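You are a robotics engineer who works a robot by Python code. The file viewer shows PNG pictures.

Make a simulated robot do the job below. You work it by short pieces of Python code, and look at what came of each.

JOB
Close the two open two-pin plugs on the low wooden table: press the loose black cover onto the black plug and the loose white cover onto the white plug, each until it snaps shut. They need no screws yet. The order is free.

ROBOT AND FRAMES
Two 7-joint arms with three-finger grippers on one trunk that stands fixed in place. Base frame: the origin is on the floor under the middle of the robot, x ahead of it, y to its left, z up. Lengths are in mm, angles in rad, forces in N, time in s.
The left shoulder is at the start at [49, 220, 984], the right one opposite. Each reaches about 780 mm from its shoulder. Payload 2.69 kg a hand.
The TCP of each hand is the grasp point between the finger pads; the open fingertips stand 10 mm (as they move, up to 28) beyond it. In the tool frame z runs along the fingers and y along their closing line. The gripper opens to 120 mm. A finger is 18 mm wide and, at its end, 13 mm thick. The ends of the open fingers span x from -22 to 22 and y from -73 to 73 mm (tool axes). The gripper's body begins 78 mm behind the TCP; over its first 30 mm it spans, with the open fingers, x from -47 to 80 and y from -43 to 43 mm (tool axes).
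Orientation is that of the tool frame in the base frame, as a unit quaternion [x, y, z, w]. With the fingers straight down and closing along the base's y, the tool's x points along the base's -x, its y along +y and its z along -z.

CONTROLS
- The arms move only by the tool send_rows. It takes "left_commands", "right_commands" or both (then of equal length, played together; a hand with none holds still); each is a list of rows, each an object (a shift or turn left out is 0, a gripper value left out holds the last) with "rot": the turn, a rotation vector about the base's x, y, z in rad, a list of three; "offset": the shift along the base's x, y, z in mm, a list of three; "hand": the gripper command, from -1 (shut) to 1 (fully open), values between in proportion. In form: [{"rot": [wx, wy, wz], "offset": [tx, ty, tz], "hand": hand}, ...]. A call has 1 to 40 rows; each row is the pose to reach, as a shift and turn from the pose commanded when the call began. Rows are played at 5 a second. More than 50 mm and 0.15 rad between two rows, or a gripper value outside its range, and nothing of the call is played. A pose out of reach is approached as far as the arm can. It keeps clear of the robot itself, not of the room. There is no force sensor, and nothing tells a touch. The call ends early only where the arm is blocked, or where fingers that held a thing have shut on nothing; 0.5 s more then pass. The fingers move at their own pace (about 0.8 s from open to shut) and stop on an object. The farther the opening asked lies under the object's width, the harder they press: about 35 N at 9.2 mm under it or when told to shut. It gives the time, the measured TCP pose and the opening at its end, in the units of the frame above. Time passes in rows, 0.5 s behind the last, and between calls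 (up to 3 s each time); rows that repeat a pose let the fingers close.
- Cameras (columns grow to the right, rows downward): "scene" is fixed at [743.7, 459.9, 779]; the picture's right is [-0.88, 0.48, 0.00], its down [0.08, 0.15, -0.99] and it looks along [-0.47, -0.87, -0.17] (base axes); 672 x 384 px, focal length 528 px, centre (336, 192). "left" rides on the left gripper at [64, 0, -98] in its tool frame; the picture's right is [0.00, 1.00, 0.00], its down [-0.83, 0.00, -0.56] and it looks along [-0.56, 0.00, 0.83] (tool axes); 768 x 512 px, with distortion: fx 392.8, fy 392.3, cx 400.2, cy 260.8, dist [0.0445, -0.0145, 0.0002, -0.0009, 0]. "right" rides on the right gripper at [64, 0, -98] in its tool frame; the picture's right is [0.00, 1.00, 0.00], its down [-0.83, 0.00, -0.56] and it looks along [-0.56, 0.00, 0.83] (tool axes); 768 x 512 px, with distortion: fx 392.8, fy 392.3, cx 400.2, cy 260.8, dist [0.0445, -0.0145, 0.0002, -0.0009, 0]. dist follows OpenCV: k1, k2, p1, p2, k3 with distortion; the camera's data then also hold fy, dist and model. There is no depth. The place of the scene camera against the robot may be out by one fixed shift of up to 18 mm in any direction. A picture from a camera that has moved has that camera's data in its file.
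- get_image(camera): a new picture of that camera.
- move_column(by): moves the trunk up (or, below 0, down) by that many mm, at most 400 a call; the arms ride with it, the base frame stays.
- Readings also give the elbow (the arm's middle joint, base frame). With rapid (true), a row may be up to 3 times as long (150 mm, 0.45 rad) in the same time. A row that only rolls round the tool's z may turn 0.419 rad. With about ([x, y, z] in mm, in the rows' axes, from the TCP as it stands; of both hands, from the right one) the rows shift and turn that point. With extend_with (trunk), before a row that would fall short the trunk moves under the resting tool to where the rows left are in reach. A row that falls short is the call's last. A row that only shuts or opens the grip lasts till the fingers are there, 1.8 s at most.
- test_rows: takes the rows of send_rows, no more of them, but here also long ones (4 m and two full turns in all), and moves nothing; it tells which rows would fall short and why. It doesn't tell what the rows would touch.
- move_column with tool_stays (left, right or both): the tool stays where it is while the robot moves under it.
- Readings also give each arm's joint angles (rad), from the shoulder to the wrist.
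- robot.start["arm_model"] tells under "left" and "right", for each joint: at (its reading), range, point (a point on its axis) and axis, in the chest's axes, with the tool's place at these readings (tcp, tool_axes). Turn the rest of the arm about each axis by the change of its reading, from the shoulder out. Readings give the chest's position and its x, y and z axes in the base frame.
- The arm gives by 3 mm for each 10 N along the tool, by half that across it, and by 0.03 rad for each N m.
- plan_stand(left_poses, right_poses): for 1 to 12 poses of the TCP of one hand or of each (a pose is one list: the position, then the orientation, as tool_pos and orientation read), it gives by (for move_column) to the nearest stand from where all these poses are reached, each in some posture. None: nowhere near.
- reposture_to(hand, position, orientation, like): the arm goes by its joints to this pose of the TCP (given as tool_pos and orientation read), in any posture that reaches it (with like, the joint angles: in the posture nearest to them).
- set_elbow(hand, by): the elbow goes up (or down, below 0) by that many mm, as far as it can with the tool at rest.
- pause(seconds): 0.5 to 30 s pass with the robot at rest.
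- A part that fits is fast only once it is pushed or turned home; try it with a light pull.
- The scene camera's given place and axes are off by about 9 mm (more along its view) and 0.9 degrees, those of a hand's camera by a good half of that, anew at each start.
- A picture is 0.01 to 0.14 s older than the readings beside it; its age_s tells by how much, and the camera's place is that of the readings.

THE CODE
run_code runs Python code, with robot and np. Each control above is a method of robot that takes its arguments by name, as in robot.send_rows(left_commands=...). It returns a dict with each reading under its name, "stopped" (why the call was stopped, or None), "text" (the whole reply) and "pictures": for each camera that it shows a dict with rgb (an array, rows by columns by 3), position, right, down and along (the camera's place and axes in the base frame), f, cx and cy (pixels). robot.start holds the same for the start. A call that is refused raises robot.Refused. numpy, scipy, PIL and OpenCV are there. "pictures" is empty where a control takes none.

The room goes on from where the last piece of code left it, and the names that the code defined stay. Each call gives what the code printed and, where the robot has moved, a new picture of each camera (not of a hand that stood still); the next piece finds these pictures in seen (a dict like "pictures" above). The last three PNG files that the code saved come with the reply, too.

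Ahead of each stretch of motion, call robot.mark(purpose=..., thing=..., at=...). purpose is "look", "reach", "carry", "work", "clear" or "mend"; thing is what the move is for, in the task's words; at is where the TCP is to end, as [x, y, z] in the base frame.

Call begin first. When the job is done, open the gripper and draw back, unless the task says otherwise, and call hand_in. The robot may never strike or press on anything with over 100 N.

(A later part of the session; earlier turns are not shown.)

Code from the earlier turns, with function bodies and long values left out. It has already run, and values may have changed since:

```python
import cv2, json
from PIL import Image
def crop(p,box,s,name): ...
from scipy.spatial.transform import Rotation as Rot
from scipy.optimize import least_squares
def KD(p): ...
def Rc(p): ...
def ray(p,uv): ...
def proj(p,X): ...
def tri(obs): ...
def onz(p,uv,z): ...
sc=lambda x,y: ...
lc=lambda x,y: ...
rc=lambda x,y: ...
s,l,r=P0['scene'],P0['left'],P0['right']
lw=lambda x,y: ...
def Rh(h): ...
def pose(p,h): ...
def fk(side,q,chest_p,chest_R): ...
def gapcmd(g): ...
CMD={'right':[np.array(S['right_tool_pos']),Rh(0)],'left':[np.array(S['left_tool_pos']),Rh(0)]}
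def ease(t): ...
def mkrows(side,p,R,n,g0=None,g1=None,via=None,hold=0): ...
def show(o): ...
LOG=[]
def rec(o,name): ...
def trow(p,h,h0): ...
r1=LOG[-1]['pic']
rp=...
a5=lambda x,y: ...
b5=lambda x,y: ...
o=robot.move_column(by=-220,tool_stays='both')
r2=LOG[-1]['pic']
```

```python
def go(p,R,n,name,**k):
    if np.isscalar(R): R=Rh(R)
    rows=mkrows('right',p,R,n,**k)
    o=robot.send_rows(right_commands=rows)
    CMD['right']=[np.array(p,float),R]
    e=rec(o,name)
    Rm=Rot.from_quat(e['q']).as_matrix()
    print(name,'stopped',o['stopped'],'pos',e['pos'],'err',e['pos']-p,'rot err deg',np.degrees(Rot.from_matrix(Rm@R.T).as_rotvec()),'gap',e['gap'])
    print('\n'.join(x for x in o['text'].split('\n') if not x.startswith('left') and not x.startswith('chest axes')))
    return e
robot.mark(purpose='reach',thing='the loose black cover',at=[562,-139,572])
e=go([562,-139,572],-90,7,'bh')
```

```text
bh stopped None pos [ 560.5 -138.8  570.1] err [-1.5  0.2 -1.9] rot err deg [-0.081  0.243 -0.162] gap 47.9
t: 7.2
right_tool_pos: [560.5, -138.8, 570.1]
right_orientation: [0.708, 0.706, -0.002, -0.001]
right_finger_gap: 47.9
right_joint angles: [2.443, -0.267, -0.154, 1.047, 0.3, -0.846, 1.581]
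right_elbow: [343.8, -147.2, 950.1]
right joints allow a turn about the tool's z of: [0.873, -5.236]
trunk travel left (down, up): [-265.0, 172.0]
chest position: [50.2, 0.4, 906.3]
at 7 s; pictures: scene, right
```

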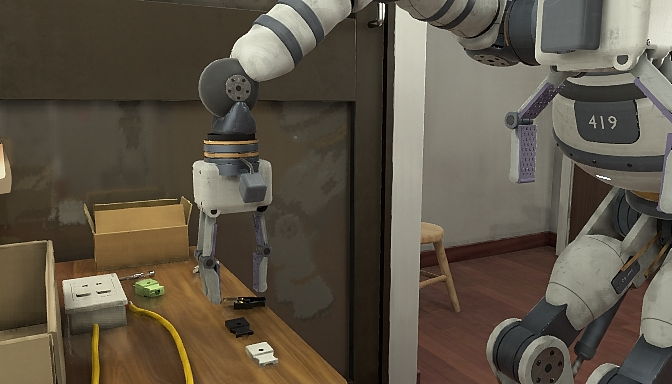

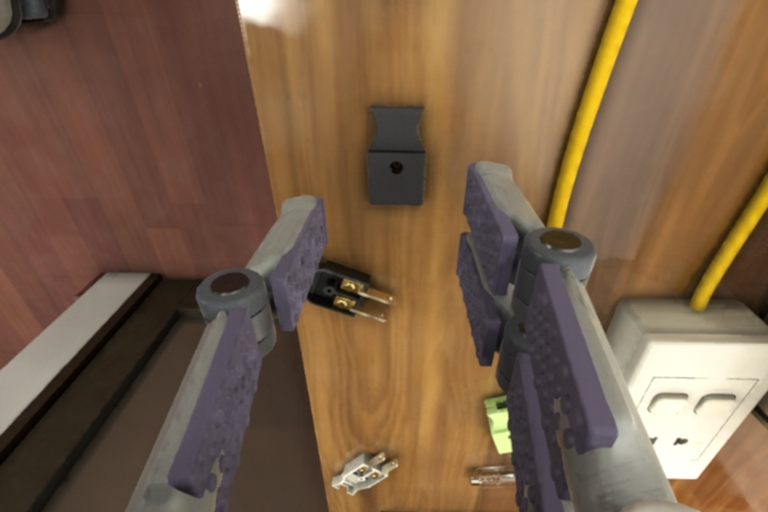

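```python
def avgpic(n=6,cam='right'):
    ps=[robot.get_image(camera=cam)['pictures'][cam] for _ in range(n)]
    p=dict(ps[-1]); f=np.mean([q['rgb'].astype(np.float32) for q in ps],0)
    p['f32']=f; p['rgb']=np.clip(f+.5,0,255).astype(np.uint8)
    return p,np.std([q['rgb'].astype(np.float32) for q in ps],0).mean()
r3,sd=avgpic(); print(sd); LOG[-1]['pic']=r3
def cropg(p,box,s,name,gam=1.0,pts=None,lines=None):
    f=p.get('f32',p['rgb'].astype(np.float32))[box[1]:box[3],box[0]:box[2]]
    f=cv2.resize(f,None,fx=s,fy=s,interpolation=cv2.INTER_CUBIC)
    im=np.ascontiguousarray((np.clip(f/255,0,1)**gam*255).astype(np.uint8))
    T=lambda q:tuple(int(round(v)) for v in ((q[0]+.5-box[0])*s-.5,(q[1]+.5-box[1])*s-.5))
    if pts is not None:
        for q in pts: cv2.drawMarker(im,T(q),(255,0,0),cv2.MARKER_CROSS,9,1)
    if lines is not None:
        for L,c in lines:
            cv2.polylines(im,[np.array([T(q) for q in L],np.int32)],False,c,1,cv2.LINE_AA)
    Image.fromarray(im).save(name)
cropg(r3,(350,95,445,215),8,'a.png',0.6)
cropg(r3,(295,250,405,335),9,'b.png',0.6)
cropg(r,(555,170,745,440),4,'c.png',0.7)
```

```text
5.6745834
at 7 s; pictures: a.png, b.png, c.png
```

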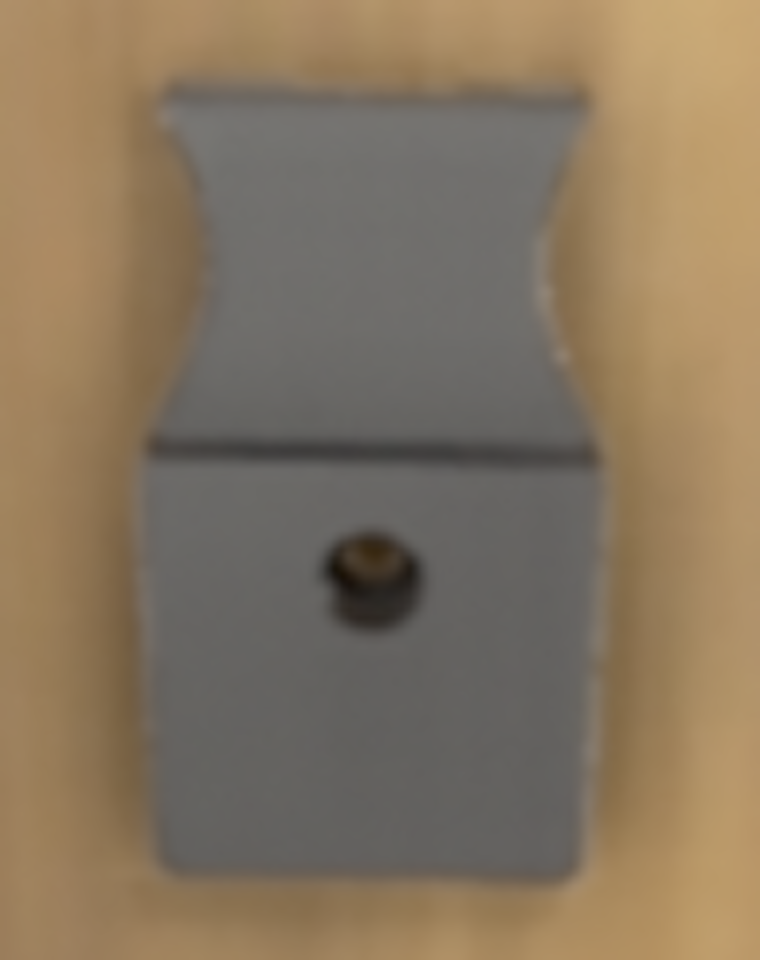

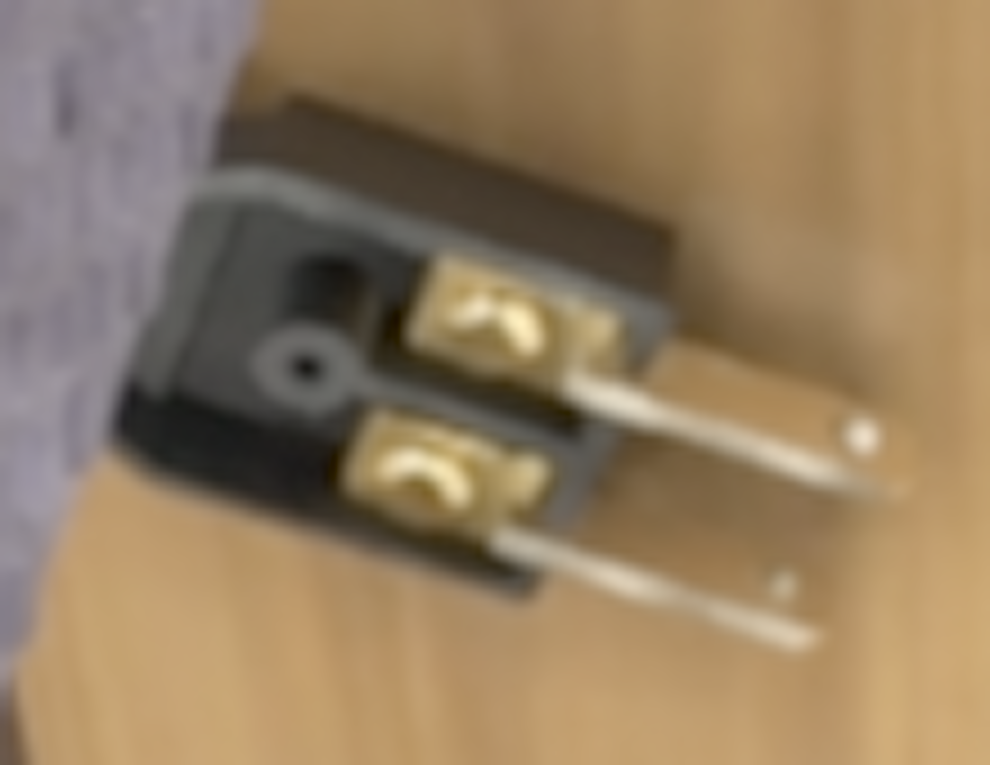

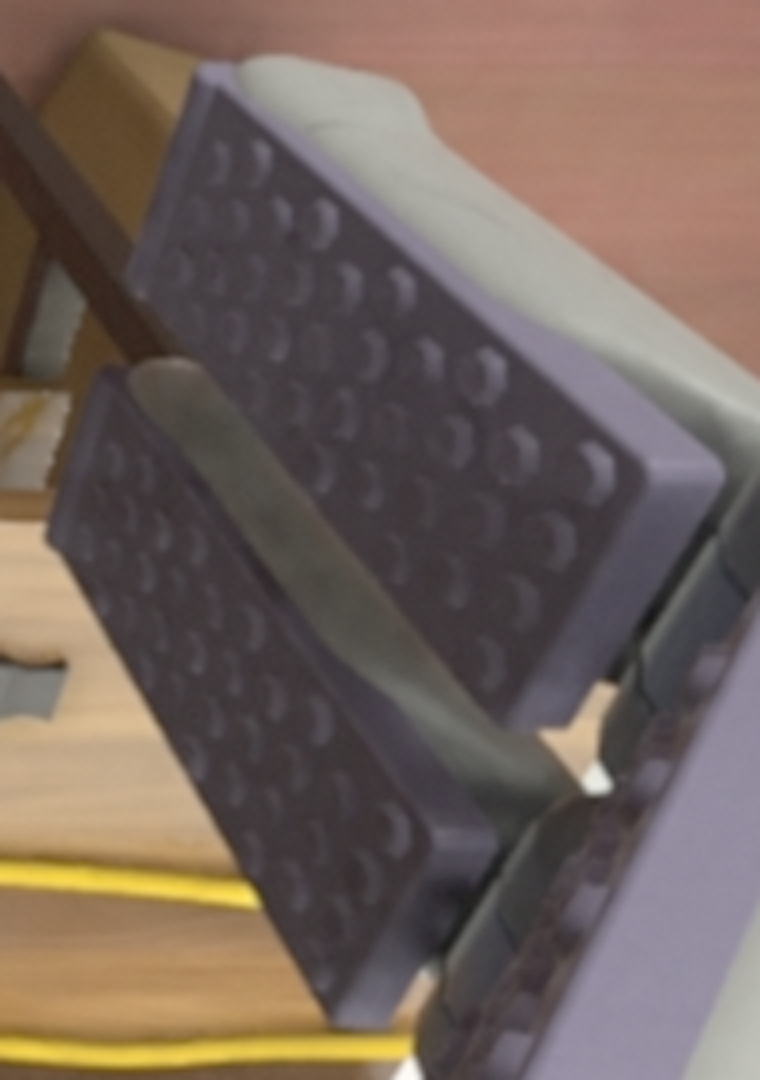

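```python
def cc(x0,y0,s): return lambda x,y:(x0+(x+.5)/s-.5,y0+(y+.5)/s-.5)
# nominal mount from the readings
def mount_of(e):
    Rt=Rot.from_quat(e['q']).as_matrix(); return Rt.T@(e['pic']['position']-e['pos']),Rt.T@Rc(e['pic'])
for e in LOG: print(e['name'],*[np.round(x,4).tolist() for x in mount_of(e)])
MT=np.mean([mount_of(e)[0] for e in LOG],0); MR=Rot.from_matrix([mount_of(e)[1] for e in LOG]).mean().as_matrix()
print(MT,MR)
Kr,Dr=KD(r)
def pj(Xc):
    Xc=np.atleast_2d(Xc); x=Xc[:,0]/Xc[:,2];y=Xc[:,1]/Xc[:,2];r2_=x*x+y*y
    k=1+Dr[0]*r2_+Dr[1]*r2_**2
    xd=x*k+2*Dr[2]*x*y+Dr[3]*(r2_+2*x*x); yd=y*k+Dr[2]*(r2_+2*y*y)+2*Dr[3]*x*y
    return np.c_[Kr[0,0]*xd+Kr[0,2],Kr[1,1]*yd+Kr[1,2]]
cropg(r,(315,365,485,470),6,'a.png',0.9)
cropg(r3,(590,280,768,490),5,'b.png',1.2)
cropg(r3,(320,440,410,505),10,'c.png',0.9)
```

```text
start [64.3049, 0.3, -97.6288] [[0.0032, -0.8322, -0.5544], [1.0, 0.003, 0.0011], [0.0007, -0.5544, 0.8323]]
w1 [62.7652, 1.3807, -98.576] [[0.0023, -0.8325, -0.554], [1.0, 0.0037, -0.0013], [0.0031, -0.554, 0.8325]]
w2 [62.9159, 0.3721, -98.4759] [[0.0048, -0.8323, -0.5544], [1.0, 0.0043, 0.0021], [0.0006, -0.5544, 0.8323]]
bh [64.564, 0.899, -98.5965] [[0.0029, -0.8305, -0.557], [1.0, 0.0036, -0.0002], [0.0022, -0.557, 0.8305]]
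[ 63.637   0.738 -98.319] [[ 0.003 -0.832 -0.555]
 [ 1.     0.004  0.   ]
 [ 0.002 -0.555  0.832]]
at 7 s; pictures: a.png, b.png, c.png
```

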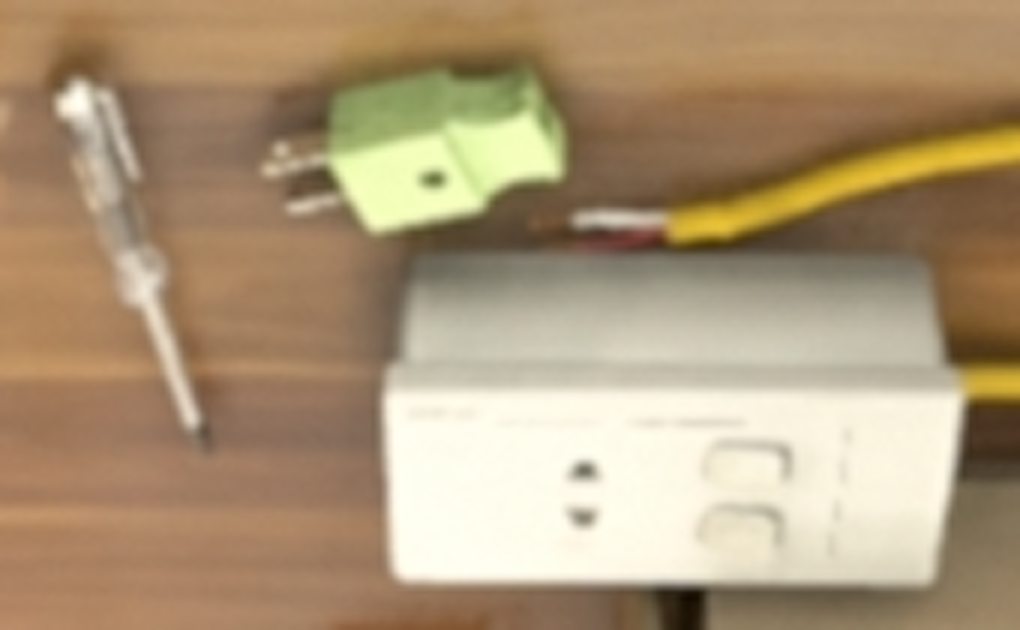

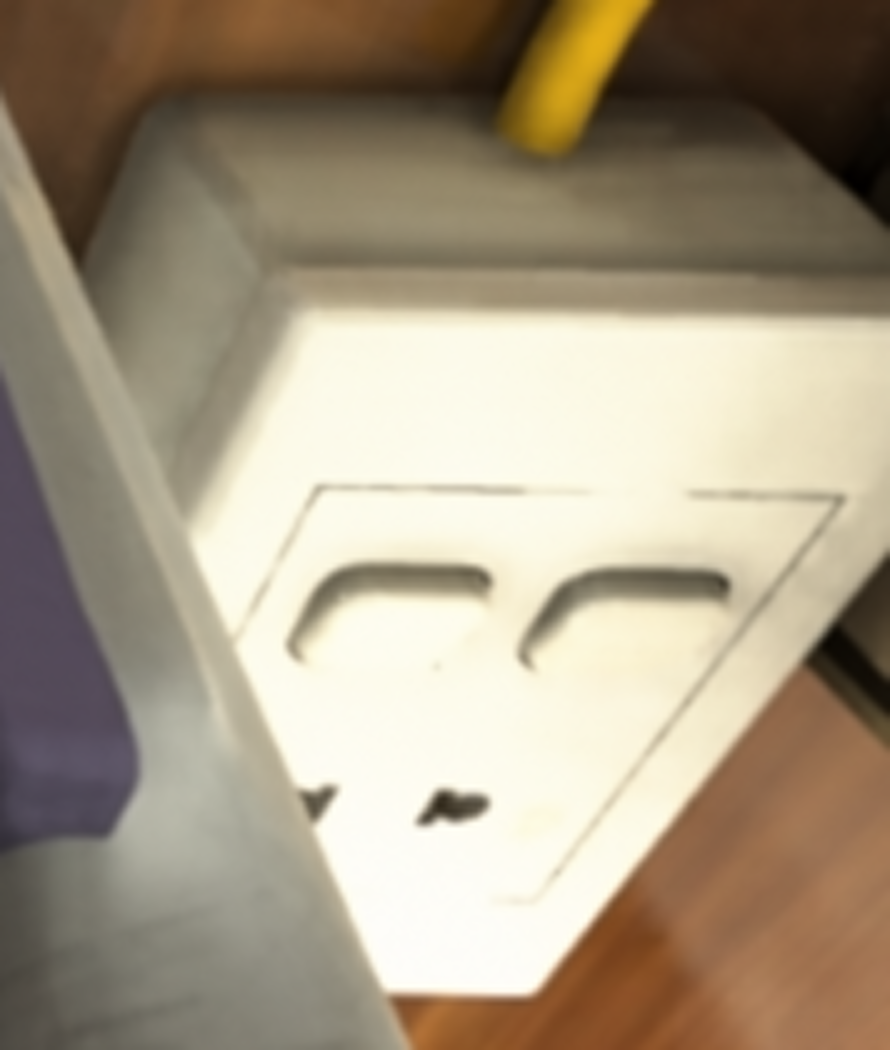

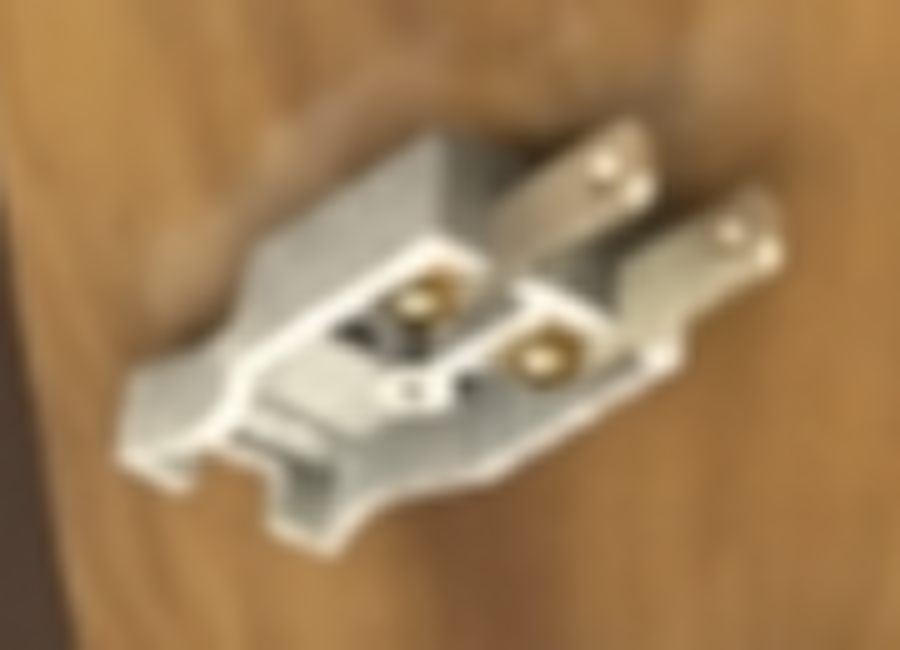

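```python
MT0=np.array([63.8,0.3,-98.3]); th=np.arcsin(0.5552)
MR0=np.array([[0,-np.cos(th),-np.sin(th)],[1,0,0],[0,-np.sin(th),np.cos(th)]])
VW={e['name']:e for e in LOG}
def toolmean(e):
    R1=Rot.from_quat(e['q']).as_matrix(); R2=Rc(e['pic'])@MR0.T
    p2=e['pic']['position']-R2@MT0
    return (e['pos']+p2)/2,Rot.from_matrix([R1,R2]).mean().as_matrix()
for e in LOG: print(e['name'],e['cmd'][0],e['pos'],e['pic']['position']-Rc(e['pic'])@MR0.T@MT0)
c3=cc(350,95,8);c3b=cc(295,250,9);c3w=cc(320,440,10);c3s=cc(590,280,5);c0s=cc(315,365,6)
FE={
 'bc_hole':{'start':rc(1077,261),'w1':a5(628,302),'bh':c3(374,581)},
 'bc_h1':{'start':rc(1016,222),'w1':a5(497,390),'bh':c3(160,878)},
 'bc_h2':{'start':rc(1005,288),'w1':a5(652,450),'bh':c3(580,884)},
 'bc_s1':{'w1':a5(567,218),'bh':c3(145,457)},
 'bc_s2':{'start':rc(1094,289),'w1':a5(728,286),'bh':c3(604,467)},
 'b_boss':{'start':rc(857,170),'w1':a5(230,655),'bh':c3b(306,368)},
 'w_boss':{'start':rc(159,187),'w1':b5(320,238),'bh':c3w(413,390)},
 'w_t1':{'start':rc(59,162),'w1':b5(250,309),'bh':c3w(333,560)},
 'w_h1':{'start':rc(187,243),'w1':b5(426,243),'bh':c3w(688,362)},
 'g_hole':{'start':c0s(433,179),'w1':b5(941,153)},
 'sock':{'start':c0s(582,515),'bh':c3s(455,806)},
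 'sockc':{'start':c0s(393,582),'bh':c3s(535,995)},
 'bpin1':{'start':rc(771,255),'w1':a5(368,831),'bh':c3b(820,642)},
 'bpin2':{'start':rc(811,269),'w1':a5(425,777),'bh':c3b(895,490)},
}
del FE['bc_h1']['start']
f0=cc(50,200,5);f1=cc(555,170,4);f2=cc(260,180,6);f3=cc(440,150,5)
FO=[(119.8,-1,9,f0(716,95)),(119.8,-1,-9,f0(797,350)),(119.8,1,22,f1(197,62)),(119.8,1,4,f1(127,290)),(119.8,1,-4,f1(98,367)),(119.8,1,-22,f1(46,538)),
    (47.9,-1,9,f2(384,98)),(47.9,-1,-9,f2(412,382)),(47.9,1,22,f3(143,67)),(47.9,1,4,f3(117,320)),(47.9,1,-4,f3(104,415)),(47.9,1,-22,f3(84,620))]
def BA(usef=True,verbose=True):
    global MT,MR,POSE,X3,TIPZ
    VW={e['name']:e for e in LOG}
    vs=sorted({v for f in FE.values() for v in f}); fs=list(FE); gs=sorted({f[0] for f in FO})
    TM={v:toolmean(VW[v]) for v in vs}
    X0=np.array([tri([(VW[v]['pic'],uv) for v,uv in FE[f].items()])[0] for f in fs])
    x0=np.r_[np.zeros(6+6*len(vs)),X0.ravel(),[10 if g>110 else 27 for g in gs],0]
    def un(x):
        mt=MT0+x[:3];mr=Rot.from_rotvec(x[3:6]/1000).as_matrix()@MR0
        ps={v:(TM[v][0]+x[6+6*i:9+6*i],Rot.from_rotvec(x[9+6*i:12+6*i]/1000).as_matrix()@TM[v][1]) for i,v in enumerate(vs)}
        k=6+6*len(vs); return mt,mr,ps,x[k:k+3*len(fs)].reshape(-1,3),dict(zip(gs,x[k+3*len(fs):-1])),x[-1]
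    def res(x,pr=False):
        mt,mr,ps,X,tz,dy=un(x); out=[x[:3]/4,x[3:6]/7,[dy/0.3]]
        for i,v in enumerate(vs): out+= [x[6+6*i:9+6*i]/0.4,x[9+6*i:12+6*i]/1.5]
        for j,f in enumerate(fs):
            for v,uv in FE[f].items():
                p,R=ps[v]; d=pj(mr.T@(R.T@(X[j]-p)-mt))[0]-uv; out.append(d/0.5)
                if pr and np.abs(d).max()>0.7: print('  res',f,v,d)
        for g in gs: out.append([(tz[g]-10)/0.4 if g>110 else (tz[g]-27)/5])
        if usef:
            for g,sg,xx,uv in FO:
                d=pj(mr.T@(np.array([xx,sg*(g/2+dy),tz[g]])-mt))[0]-uv; out.append(d/0.8)
                if pr and np.abs(d).max()>0.9: print('  fres',g,sg,xx,d)
        return np.concatenate(out)
    so=least_squares(res,x0,loss='soft_l1',f_scale=2); x=so.x; res(x,verbose)
    sd=np.sqrt(np.diag(np.linalg.inv(so.jac.T@so.jac)))
    MT,MR,POSE,X,TIPZ,dy=un(x); X3=dict(zip(fs,X))
    print('mount',MT,'+-',sd[:3],'rot mrad',x[3:6],'+-',sd[3:6],'tip',TIPZ,'dy',dy,'cost',so.cost)
    if verbose:
        for j,f in enumerate(fs): print(f,X3[f],sd[6+6*len(vs)+3*j:][:3])
        for v in vs: print(v,POSE[v][0])
BA(False);BA(True)
```

```text
start [ 306.9 -301.4  721.4] [ 306.9 -301.4  721.4] [ 306.302 -301.27   720.666]
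w1 [ 520. -150.  690.] [ 518.  -149.4  690.4] [ 519.174 -149.931  690.59 ]
w2 [ 520. -150.  690.] [ 518.2 -149.7  690.9] [ 518.765 -150.333  691.015]
bh [ 562. -139.  572.] [ 560.5 -138.8  570.1] [ 561.073 -138.255  570.535]
  res bc_s2 start [-0.73   0.347]
  res bpin2 start [ 0.604 -0.753]
mount [ 68.992   3.969 -98.352] +- [1.932 2.001 3.999] rot mrad [ 7.038 -5.053 -4.822] +- [3.747 2.543 6.622] tip {47.9: np.float64(27.0), 119.8: np.float64(10.0)} dy -1.282886499753871e-16 cost 16.470561142963696
bc_hole [ 561.818 -131.455  504.341] [1.593 1.396 4.51 ]
bc_h1 [ 549.512 -148.618  505.433] [1.5   1.384 4.558]
bc_h2 [ 573.661 -149.137  504.434] [1.491 1.338 4.484]
bc_s1 [ 549.587 -124.873  503.659] [1.644 1.436 4.654]
bc_s2 [ 573.905 -124.968  504.238] [1.636 1.445 4.565]
b_boss [ 526.392 -197.998  507.194] [1.235 1.113 4.322]
w_boss [ 534.486 -385.06   507.72 ] [0.761 0.937 4.271]
w_t1 [ 526.412 -410.903  507.657] [0.838 0.995 4.273]
w_h1 [ 555.632 -379.593  507.85 ] [0.754 0.961 4.278]
g_hole [ 638.461 -313.441  515.643] [1.14  1.198 4.371]
sock [ 724.67  -281.754  534.817] [1.61  1.658 4.328]
sockc [ 750.61  -322.577  534.352] [1.72  1.797 4.351]
bpin1 [ 556.253 -217.662  508.948] [1.107 1.083 4.33 ]
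bpin2 [ 561.028 -205.71   508.857] [1.18  1.146 4.358]
bh [ 560.796 -138.26   570.504]
start [ 306.503 -301.294  721.055]
w1 [ 518.676 -149.983  690.284]
  res bc_s2 start [-0.761  0.434]
  fres 119.8 -1 9 [0.463 1.473]
  fres 119.8 1 4 [ 0.033 -2.032]
  fres 47.9 -1 9 [-0.319  1.77 ]
mount [ 66.295   2.794 -95.724] +- [0.333 0.442 0.548] rot mrad [  9.867  -3.021 -10.808] +- [2.845 2.26  1.852] tip {47.9: np.float64(27.477895127281798), 119.8: np.float64(9.971162449701744)} dy 0.0698616594011411 cost 26.78598137957332
bc_hole [ 560.547 -133.376  502.863] [0.407 0.585 1.355]
bc_h1 [ 548.436 -150.465  504.112] [0.424 0.764 1.636]
bc_h2 [ 572.426 -150.859  502.944] [0.415 0.647 1.339]
bc_s1 [ 548.357 -126.867  502.398] [0.423 0.648 1.743]
bc_s2 [ 572.528 -126.865  502.692] [0.425 0.59  1.476]
b_boss [ 525.773 -199.626  505.906] [0.471 0.673 1.035]
w_boss [ 535.023 -385.233  506.343] [0.703 0.893 1.142]
w_t1 [ 527.178 -410.981  506.258] [0.739 0.923 1.175]
w_h1 [ 555.987 -379.685  506.408] [0.691 0.911 1.146]
g_hole [ 637.792 -313.504  514.036] [0.901 0.941 1.368]
sock [ 723.263 -281.565  532.741] [0.958 1.018 1.256]
sockc [ 749.309 -321.98   532.162] [1.079 1.112 1.324]
bpin1 [ 555.559 -218.95   507.574] [0.456 0.737 1.089]
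bpin2 [ 560.227 -207.065  507.467] [0.466 0.753 1.158]
bh [ 560.785 -138.111  570.795]
start [ 306.518 -301.451  720.956]
w1 [ 518.671 -149.934  690.129]
at 7 s; pictures: none, as the robot has not moved
```

```python
FO=[(g,sg,{9:8.6,-9:-8.6,22:21.6,4:4.4,-4:-4.4,-22:-21.6}[xx],uv) for g,sg,xx,uv in FO]
BA(True)
def cam(name):
    e={e['name']:e for e in LOG}[name]
    p,R=POSE[name] if name in POSE else toolmean(e)
    c=dict(e['pic']); c['position']=p+R@MT; M=R@MR; c['right'],c['down'],c['along']=M.T; return c
C3=cam('bh')
def drop(c,X,uv):
    o,d=ray(c,uv); t=np.dot(X[:2]-o[:2],d[:2])/np.dot(d[:2],d[:2]); return o+t*d
A=onz(C3,c3w(433,236),X3['w_boss'][2]); print(A,drop(C3,A,c3w(440,128)))
A=onz(C3,c3b(675,308),X3['b_boss'][2]); print(A,drop(C3,A,c3b(680,228)))
zt=X3['bc_hole'][2]
for q in [(160,878),(580,884),(145,457),(604,467),(374,581)]: print(onz(C3,c3(*q),zt))
for q in [(160,104),(590,112),(205,260),(545,260)]: print(onz(C3,c3(*q),zt-3))
```

```text
res bc_s2 start [-0.752  0.447]
  fres 119.8 -1 8.6 [0.557 2.369]
  fres 119.8 -1 -8.6 [-0.469 -1.762]
  fres 119.8 1 4.4 [ 0.649 -3.709]
  fres 47.9 -1 8.6 [-0.154  2.927]
  fres 47.9 -1 -8.6 [-0.065 -1.008]
  fres 47.9 1 4.4 [-0.338 -1.692]
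  fres 47.9 1 -4.4 [-0.186  1.414]
mount [ 65.866   2.797 -95.352] +- [0.357 0.448 0.556] rot mrad [ 9.482 -2.524 -9.989] +- [3.08  2.267 2.029] tip {47.9: np.float64(27.086582531918477), 119.8: np.float64(9.97031252578094)} dy -0.12088142831386973 cost 41.20387491736795
bc_hole [ 560.603 -133.633  502.772] [0.419 0.6   1.375]
bc_h1 [ 548.498 -150.686  504.012] [0.435 0.777 1.644]
bc_h2 [ 572.451 -151.103  502.837] [0.421 0.661 1.357]
bc_s1 [ 548.438 -127.115  502.339] [0.439 0.661 1.754]
bc_s2 [ 572.568 -127.139  502.615] [0.432 0.603 1.501]
b_boss [ 525.831 -199.775  505.746] [0.478 0.694 1.042]
w_boss [ 534.928 -385.209  506.068] [0.712 0.902 1.152]
w_t1 [ 527.073 -410.927  505.967] [0.751 0.933 1.185]
w_h1 [ 555.87  -379.681  506.139] [0.7   0.918 1.154]
g_hole [ 637.639 -313.641  513.8  ] [0.903 0.942 1.374]
sock [ 723.005 -281.814  532.517] [0.966 1.019 1.272]
sockc [ 748.993 -322.202  531.929] [1.092 1.113 1.342]
bpin1 [ 555.56  -219.105  507.401] [0.458 0.751 1.098]
bpin2 [ 560.231 -207.238  507.302] [0.469 0.767 1.168]
bh [ 560.822 -138.123  570.82 ]
start [ 306.501 -301.429  720.957]
w1 [ 518.651 -149.95   690.106]
[ 537.082 -362.838  506.068] [ 536.819 -362.813  497.86 ]
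[ 547.271 -194.928  505.746] [ 546.953 -194.884  498.082]
[ 548.482 -151.424  502.772]
[ 572.473 -151.354  502.772]
[ 548.533 -127.048  502.772]
[ 572.708 -127.179  502.772]
[ 560.624 -133.599  502.772]
[ 549.687 -110.094  499.772]
[ 571.309 -110.146  499.772]
[ 551.743 -117.699  499.772]
[ 569.312 -117.421  499.772]
at 7 s; pictures: none, as the robot has not moved
```

```python
FO=[(g,sg,{8.6:9.3,-8.6:-9.3,21.6:22.0,4.4:3.4,-4.4:-3.4,-21.6:-22.0}[xx],uv) for g,sg,xx,uv in FO]
BA(True)
def rect(c,z,box,res=0.5):
    xs=np.arange(box[0],box[1],res);ys=np.arange(box[2],box[3],res)
    XX,YY=np.meshgrid(xs,ys,indexing='ij')
    Pw=np.c_[XX.ravel(),YY.ravel(),np.full(XX.size,z)]
    uv=pj((Pw-c['position'])@Rc(c)).reshape(*XX.shape,2).astype(np.float32)
    f=c.get('f32',c['rgb'].astype(np.float32))
    return cv2.remap(f,uv[...,0],uv[...,1],cv2.INTER_CUBIC)
bx=(490,680,-480,-20)
ims=[rect(cam(v),498,bx) for v in ['start','w1','bh']]
Image.fromarray(np.clip(np.vstack(ims),0,255).astype(np.uint8)).save('a.png')
```

```text
res bc_s2 start [-0.758  0.428]
  fres 119.8 1 -3.4 [ 0.869 -1.305]
  fres 47.9 1 -3.4 [ 0.243 -1.245]
mount [ 66.3     2.857 -95.742] +- [0.325 0.442 0.55 ] rot mrad [ 10.489  -2.957 -10.964] +- [2.778 2.264 1.765] tip {47.9: np.float64(27.564736090342535), 119.8: np.float64(9.970764016799851)} dy 0.0816659240609932 cost 24.51036123214174
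bc_hole [ 560.505 -133.427  502.694] [0.404 0.584 1.357]
bc_h1 [ 548.385 -150.52   503.988] [0.421 0.763 1.64 ]
bc_h2 [ 572.396 -150.918  502.785] [0.413 0.647 1.342]
bc_s1 [ 548.3   -126.909  502.246] [0.418 0.647 1.745]
bc_s2 [ 572.497 -126.91   502.506] [0.422 0.59  1.477]
b_boss [ 525.716 -199.705  505.825] [0.471 0.669 1.039]
w_boss [ 535.008 -385.319  506.335] [0.7   0.892 1.146]
w_t1 [ 527.167 -411.072  506.26 ] [0.735 0.922 1.179]
w_h1 [ 555.978 -379.769  506.386] [0.688 0.911 1.151]
g_hole [ 637.788 -313.561  513.963] [0.9   0.943 1.372]
sock [ 723.319 -281.597  532.617] [0.956 1.02  1.259]
sockc [ 749.373 -322.014  532.03 ] [1.075 1.114 1.326]
bpin1 [ 555.524 -219.026  507.488] [0.457 0.736 1.093]
bpin2 [ 560.193 -207.138  507.372] [0.466 0.751 1.161]
bh [ 560.775 -138.099  570.802]
start [ 306.51  -301.449  720.945]
w1 [ 518.69  -149.947  690.136]
at 7 s; pictures: a.png
```

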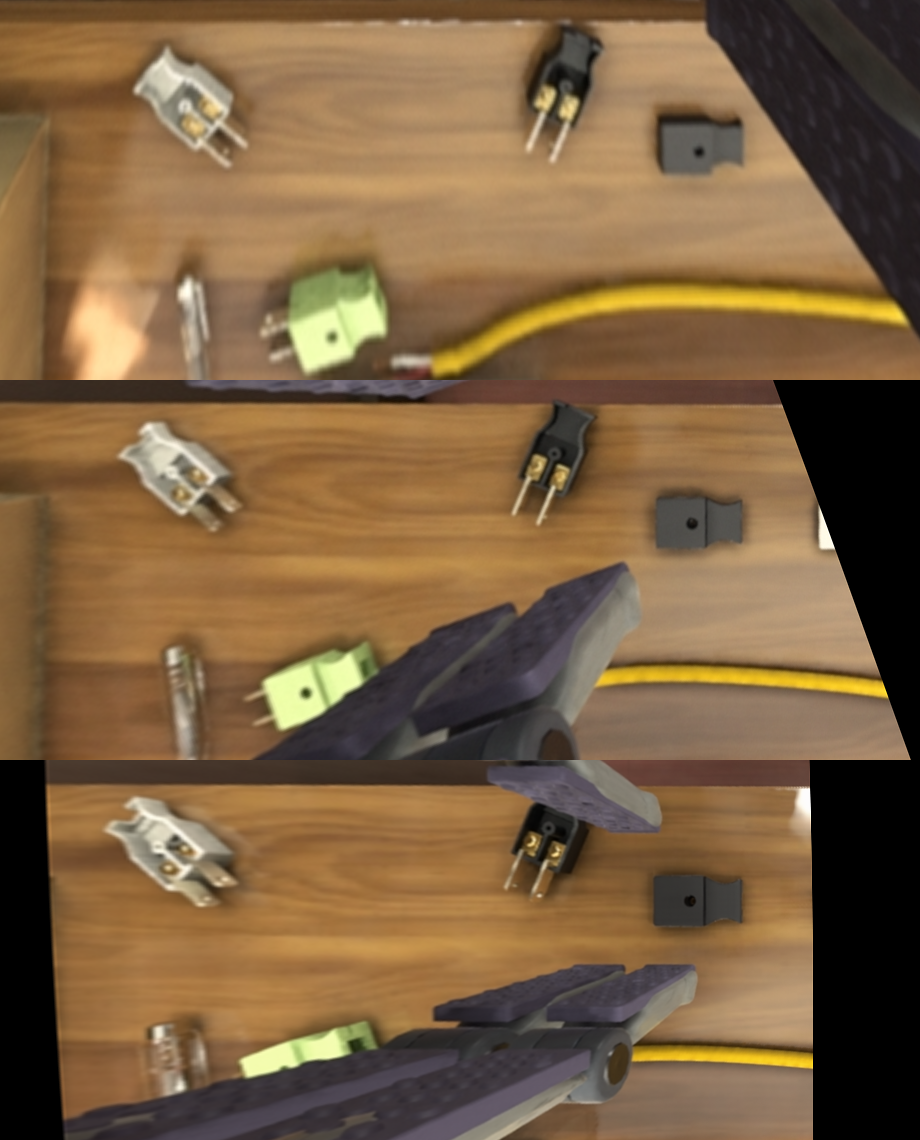

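```python
def bp(im,s1=1.5,s2=6):
    g=np.log(im[...,0]*0.7+im[...,1]*0.3+5); return cv2.GaussianBlur(g,(0,0),s1)-cv2.GaussianBlur(g,(0,0),s2)
def zscan(ca,cb,box,zs=np.arange(490,504,0.25),res=0.5):
    cs=[]
    for z in zs:
        a=bp(rect(ca,z,box,res));b=bp(rect(cb,z,box,res)); cs.append(np.corrcoef(a.ravel(),b.ravel())[0,1])
    i=np.argmax(cs); return zs[i],round(cs[i],2)
for box in [(510,590,-330,-240),(510,542,-175,-130),(582,620,-180,-110),(575,600,-280,-200)]:
    print(box,zscan(cam('start'),cam('w1'),box),zscan(cam('start'),cam('bh'),box),zscan(cam('w1'),cam('bh'),box))
cropg(r,(522,325,580,360),16,'a.png',0.6)
sp,_=avgpic(8,'scene')
cropg(sp,(215,285,285,372),11,'b.png',0.6)
cropg(seen['left'] if 'left' in seen else robot.get_image(camera='left')['pictures']['left'],(10,250,150,300),7,'c.png',0.7)
```

```text
(510, 590, -330, -240) (np.float64(497.0), np.float64(0.96)) (np.float64(497.25), np.float64(0.95)) (np.float64(497.25), np.float64(0.99))
(510, 542, -175, -130) (np.float64(496.5), np.float64(0.82)) (np.float64(496.0), np.float64(0.33)) (np.float64(495.5), np.float64(0.35))
(582, 620, -180, -110) (np.float64(496.5), np.float64(0.35)) (np.float64(503.75), np.float64(0.15)) (np.float64(502.0), np.float64(0.03))
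(575, 600, -280, -200) (np.float64(497.25), np.float64(0.43)) (np.float64(497.0), np.float64(0.55)) (np.float64(490.0), np.float64(0.72))
at 7 s; pictures: a.png, b.png, c.png
```

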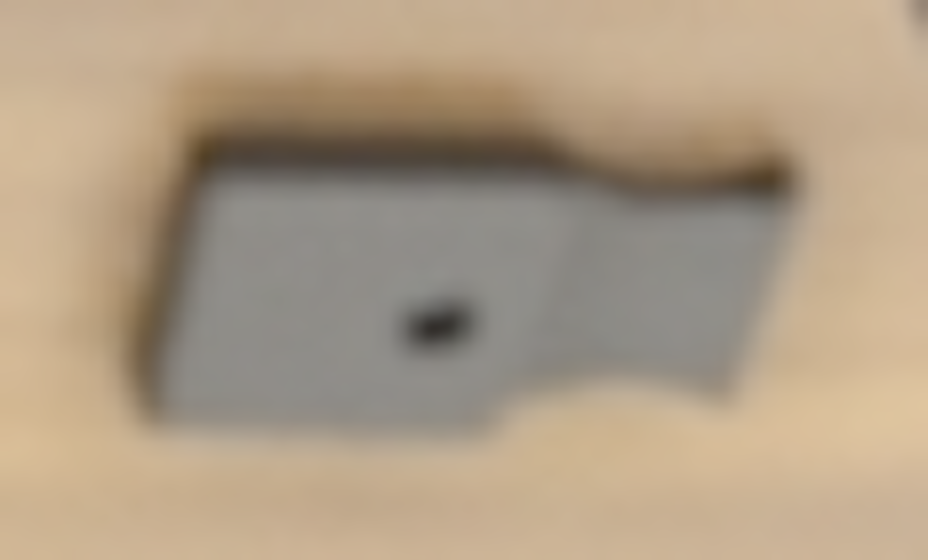

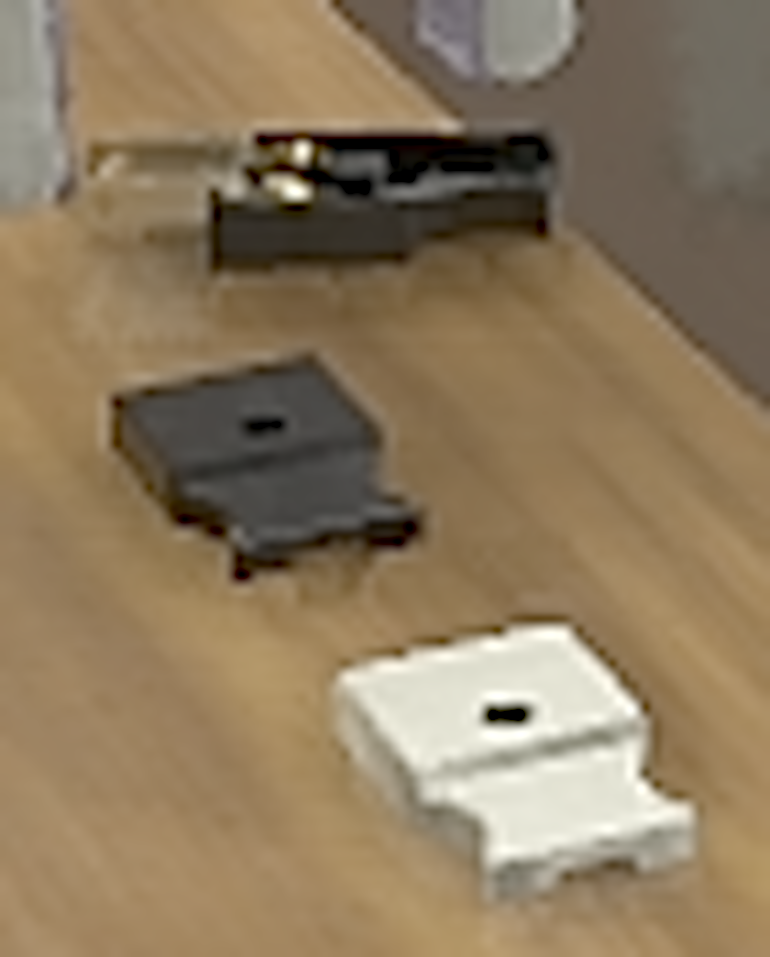

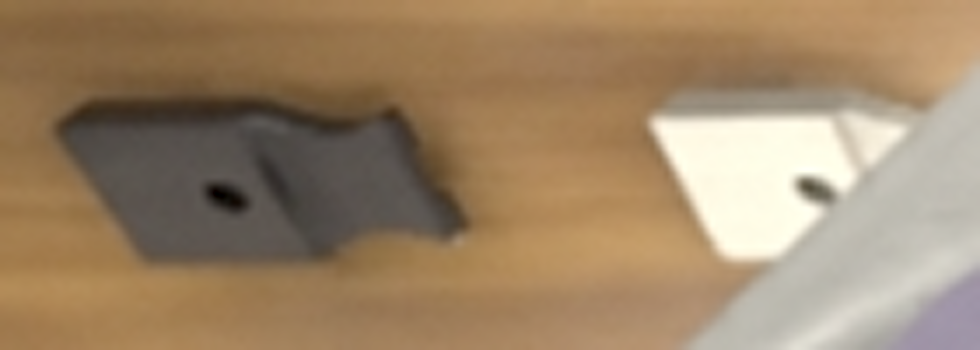

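```python
ZT=496.7
robot.mark(purpose='reach',thing='the loose black cover',at=[561,-137,527])
e=go([561.8,-137.9,529.5],-90,5,'bg0',g1=36)
e['pic'],_=avgpic(); r4=e['pic']; print(toolmean(e)[0])
cropg(r4,(310,130,490,300),6,'a.png',0.6)
sp,_=avgpic(8,'scene'); e['scene']=sp
cropg(sp,(195,270,285,372),9,'b.png',0.6)
lp,_=avgpic(8,'left'); e['left']=lp
cropg(lp,(0,230,150,330),7,'c.png',0.7)
```

```text
bg0 stopped None pos [ 560.4 -138.5  529.5] err [-1.4 -0.6  0. ] rot err deg [-0.405 -0.081 -0.243] gap 36.1
t: 8.6
right_tool_pos: [560.4, -138.5, 529.5]
right_orientation: [0.709, 0.706, -0.002, 0.003]
right_finger_gap: 36.1
right_joint angles: [2.325, -0.265, -0.175, 0.969, 0.295, -0.801, 1.597]
right_elbow: [349.7, -151.5, 914.9]
right joints allow a turn about the tool's z of: [1.047, -5.236]
trunk travel left (down, up): [-265.0, 172.0]
chest position: [50.1, 0.4, 906.3]
[ 560.143 -138.361  529.486]
at 9 s; pictures: scene, right, a.png, b.png, c.png
```

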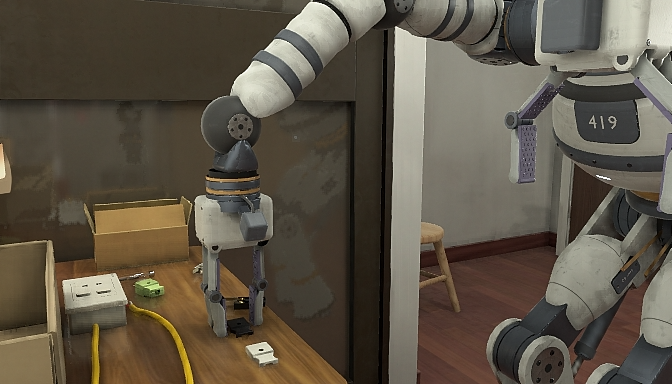

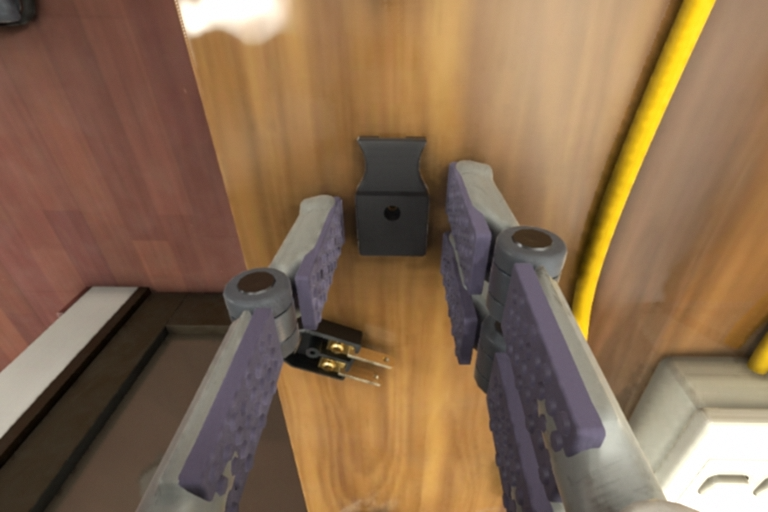

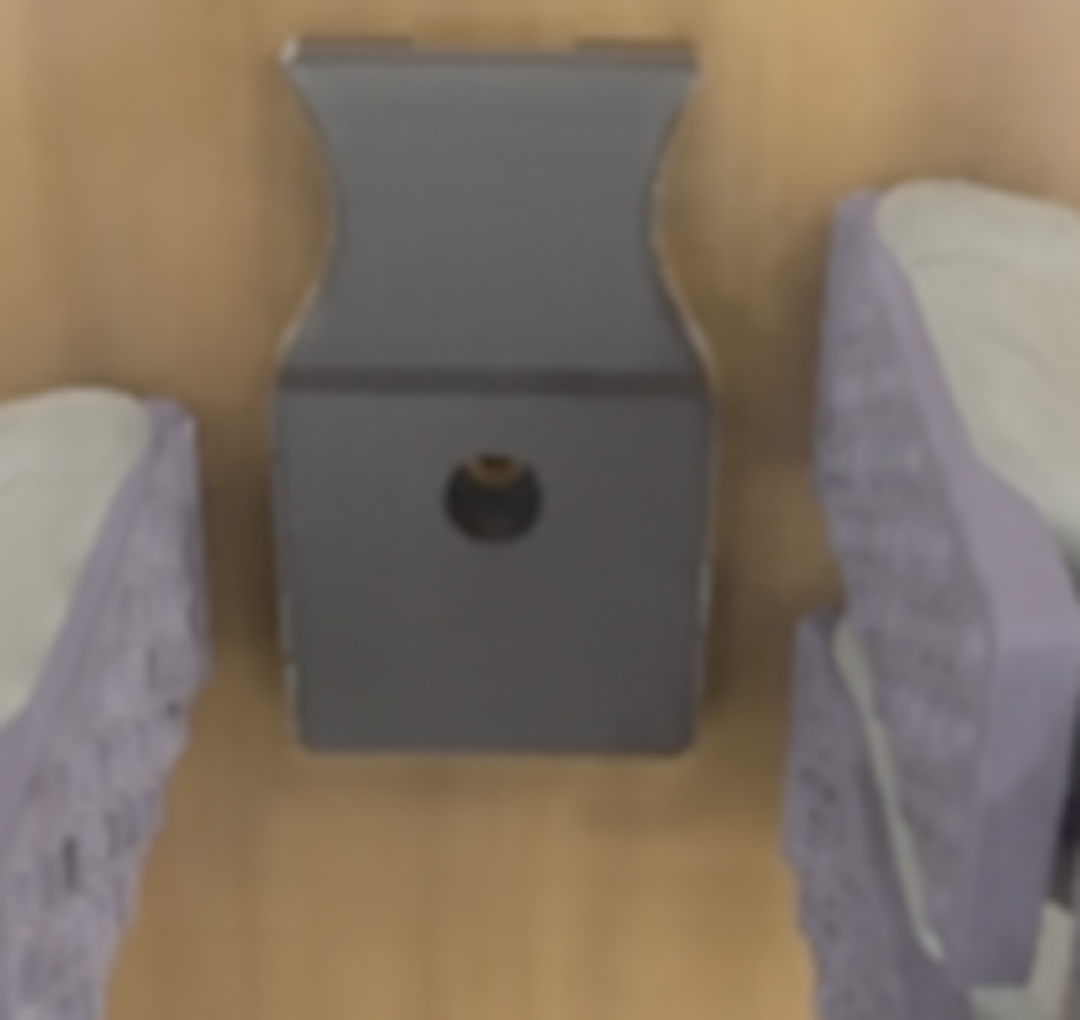

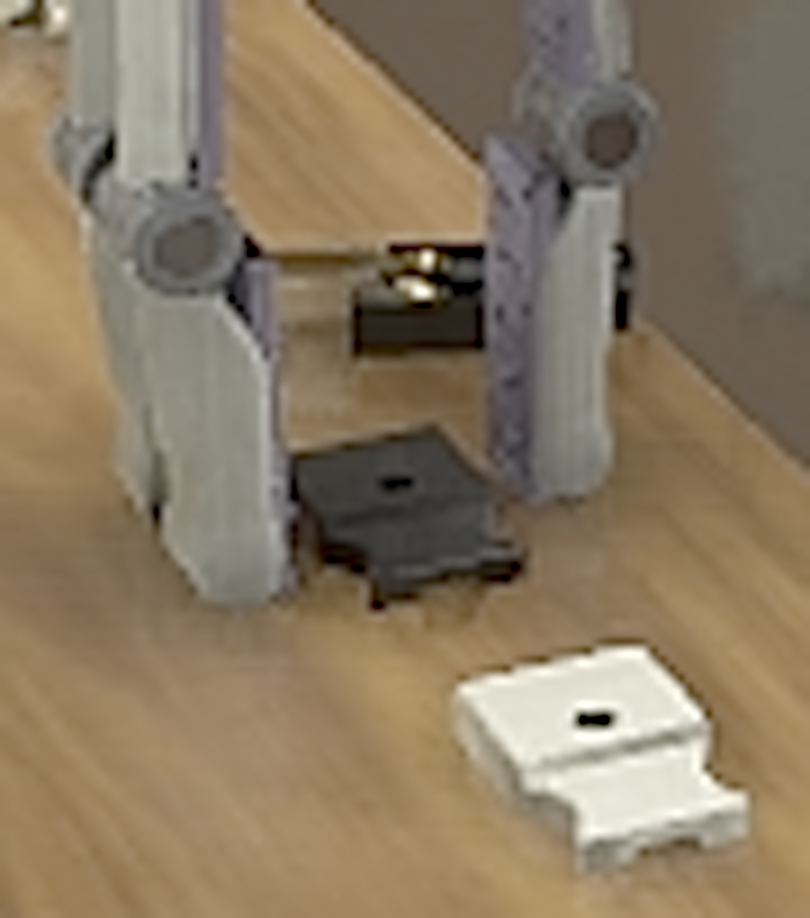

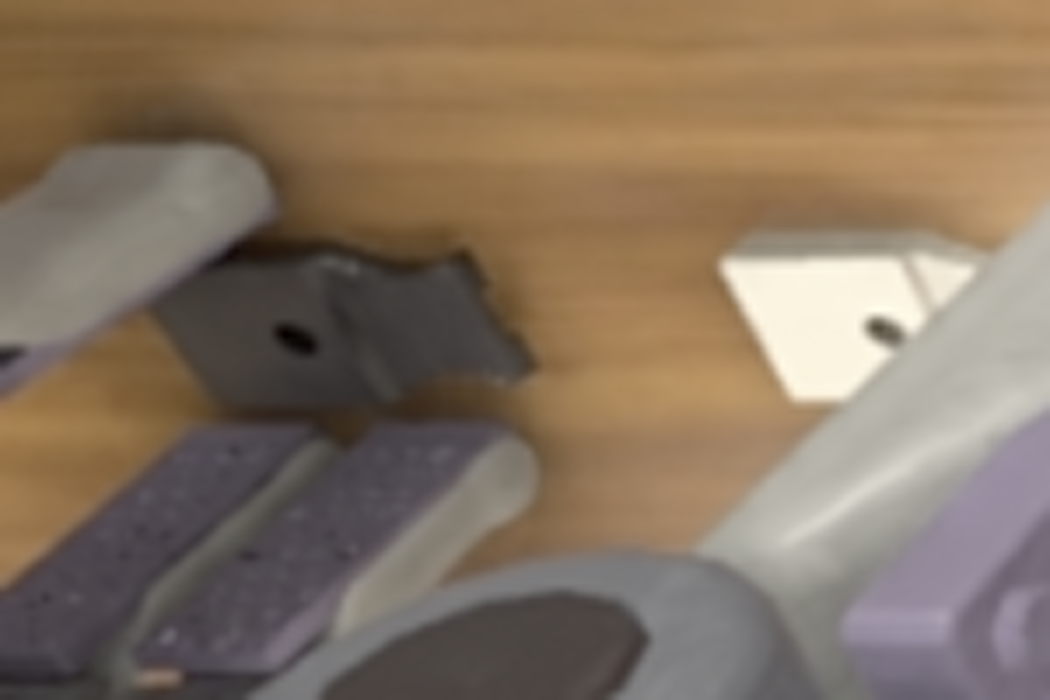

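```python
c4=cc(310,130,6)
FE['bc_hole']['bg0']=c4(493,499);FE['bc_h1']['bg0']=c4(299,754);FE['bc_h2']['bg0']=c4(693,757);FE['bc_s1']['bg0']=c4(274,393);FE['bc_s2']['bg0']=c4(714,396)
FO+=[(36.1,-1,9.3,c4(192,398)),(36.1,-1,-9.3,c4(212,675)),(36.1,1,22,c4(836,190)),(36.1,1,3.4,c4(812,490)),(36.1,1,-3.4,c4(799,617)),(36.1,1,-22,c4(782,860))]
BA(True)
C4=cam('bg0')
for q in [(299,754),(693,757),(274,393),(714,396),(493,499)]: print(onz(C4,c4(*q),X3['bc_hole'][2]))
cl=cc(0,230,7)
def aim(p,X,uv):
    c=dict(p); o,d=ray(p,uv); w=X-o; w/=np.linalg.norm(w)
    M=Rot.from_rotvec(np.cross(d,w)).as_matrix()@Rc(p); c['right'],c['down'],c['along']=M.T; return c
LC=aim(lp,X3['bc_hole'],cl(295,340))
pt,Rt=POSE['bg0']
def fing(pt,Rt,g,tz):
    return [np.array([pt+Rt@np.array([x,sg*g/2,z]) for x,z in [(a,tz-15),(a,tz),(b,tz),(b,tz-15)]]) for sg,a,b in [(-1,-9.3,9.3),(1,3.4,22),(1,-22,-3.4)]]
top=np.array([onz(C4,c4(*q),X3['bc_hole'][2]) for q in [(299,754),(693,757),(714,396),(274,393),(299,754)]])
bot=top.copy();bot[:,2]=ZT
cropg(lp,(10,245,95,310),12,'a.png',0.7,lines=[(proj(LC,f),(255,0,0)) for f in fing(pt,Rt,36.1,28)]+[(proj(LC,top),(0,255,0)),(proj(LC,bot),(0,200,255))])
SC=aim(sp,X3['bc_hole'],cc(195,270,9)(397,483))
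cropg(sp,(205,300,275,345),14,'b.png',0.7,lines=[(proj(SC,f),(255,0,0)) for f in fing(pt,Rt,36.1,28)]+[(proj(SC,top),(0,255,0)),(proj(SC,bot),(0,200,255))])
```

```text
res bc_s2 start [-0.803  0.485]
  fres 119.8 1 -3.4 [ 0.816 -1.251]
  fres 47.9 1 -3.4 [-0.088 -1.117]
  fres 36.1 1 3.4 [0.114 1.859]
  fres 36.1 1 -3.4 [ 0.854 -2.343]
mount [ 66.192   2.922 -95.326] +- [0.286 0.417 0.516] rot mrad [ 10.955  -4.086 -11.021] +- [2.681 2.03  1.675] tip {36.1: np.float64(28.230412520101336), 47.9: np.float64(27.37980930902394), 119.8: np.float64(9.962471706553552)} dy -0.10980494571752776 cost 35.5328221735867
bc_hole [ 560.075 -133.762  503.478] [0.327 0.542 1.187]
bc_h1 [ 548.116 -150.878  504.414] [0.343 0.686 1.247]
bc_h2 [ 572.118 -151.246  503.525] [0.333 0.621 1.153]
bc_s1 [ 547.956 -127.083  503.91 ] [0.348 0.582 1.399]
bc_s2 [ 572.229 -127.311  503.186] [0.339 0.549 1.311]
b_boss [ 525.533 -199.898  506.474] [0.425 0.651 0.934]
w_boss [ 534.797 -385.062  507.13 ] [0.665 0.874 1.018]
w_t1 [ 526.975 -410.748  507.09 ] [0.702 0.904 1.05 ]
w_h1 [ 555.715 -379.52   507.178] [0.653 0.894 1.018]
g_hole [ 637.305 -313.433  514.689] [0.866 0.924 1.247]
sock [ 722.566 -281.505  533.222] [0.894 1.001 1.128]
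sockc [ 748.584 -321.843  532.655] [1.013 1.094 1.184]
bpin1 [ 555.254 -219.154  508.153] [0.415 0.72  0.979]
bpin2 [ 559.908 -207.291  508.036] [0.426 0.736 1.05 ]
bg0 [ 560.527 -138.086  529.236]
bh [ 560.455 -138.399  571.198]
start [ 306.567 -301.415  720.966]
w1 [ 518.581 -149.998  690.188]
[ 547.988 -151.452  503.478]
[ 572.19  -151.318  503.478]
[ 547.82  -127.343  503.478]
[ 572.276 -127.194  503.478]
[ 559.968 -133.756  503.478]
at 9 s; pictures: a.png, b.png
```

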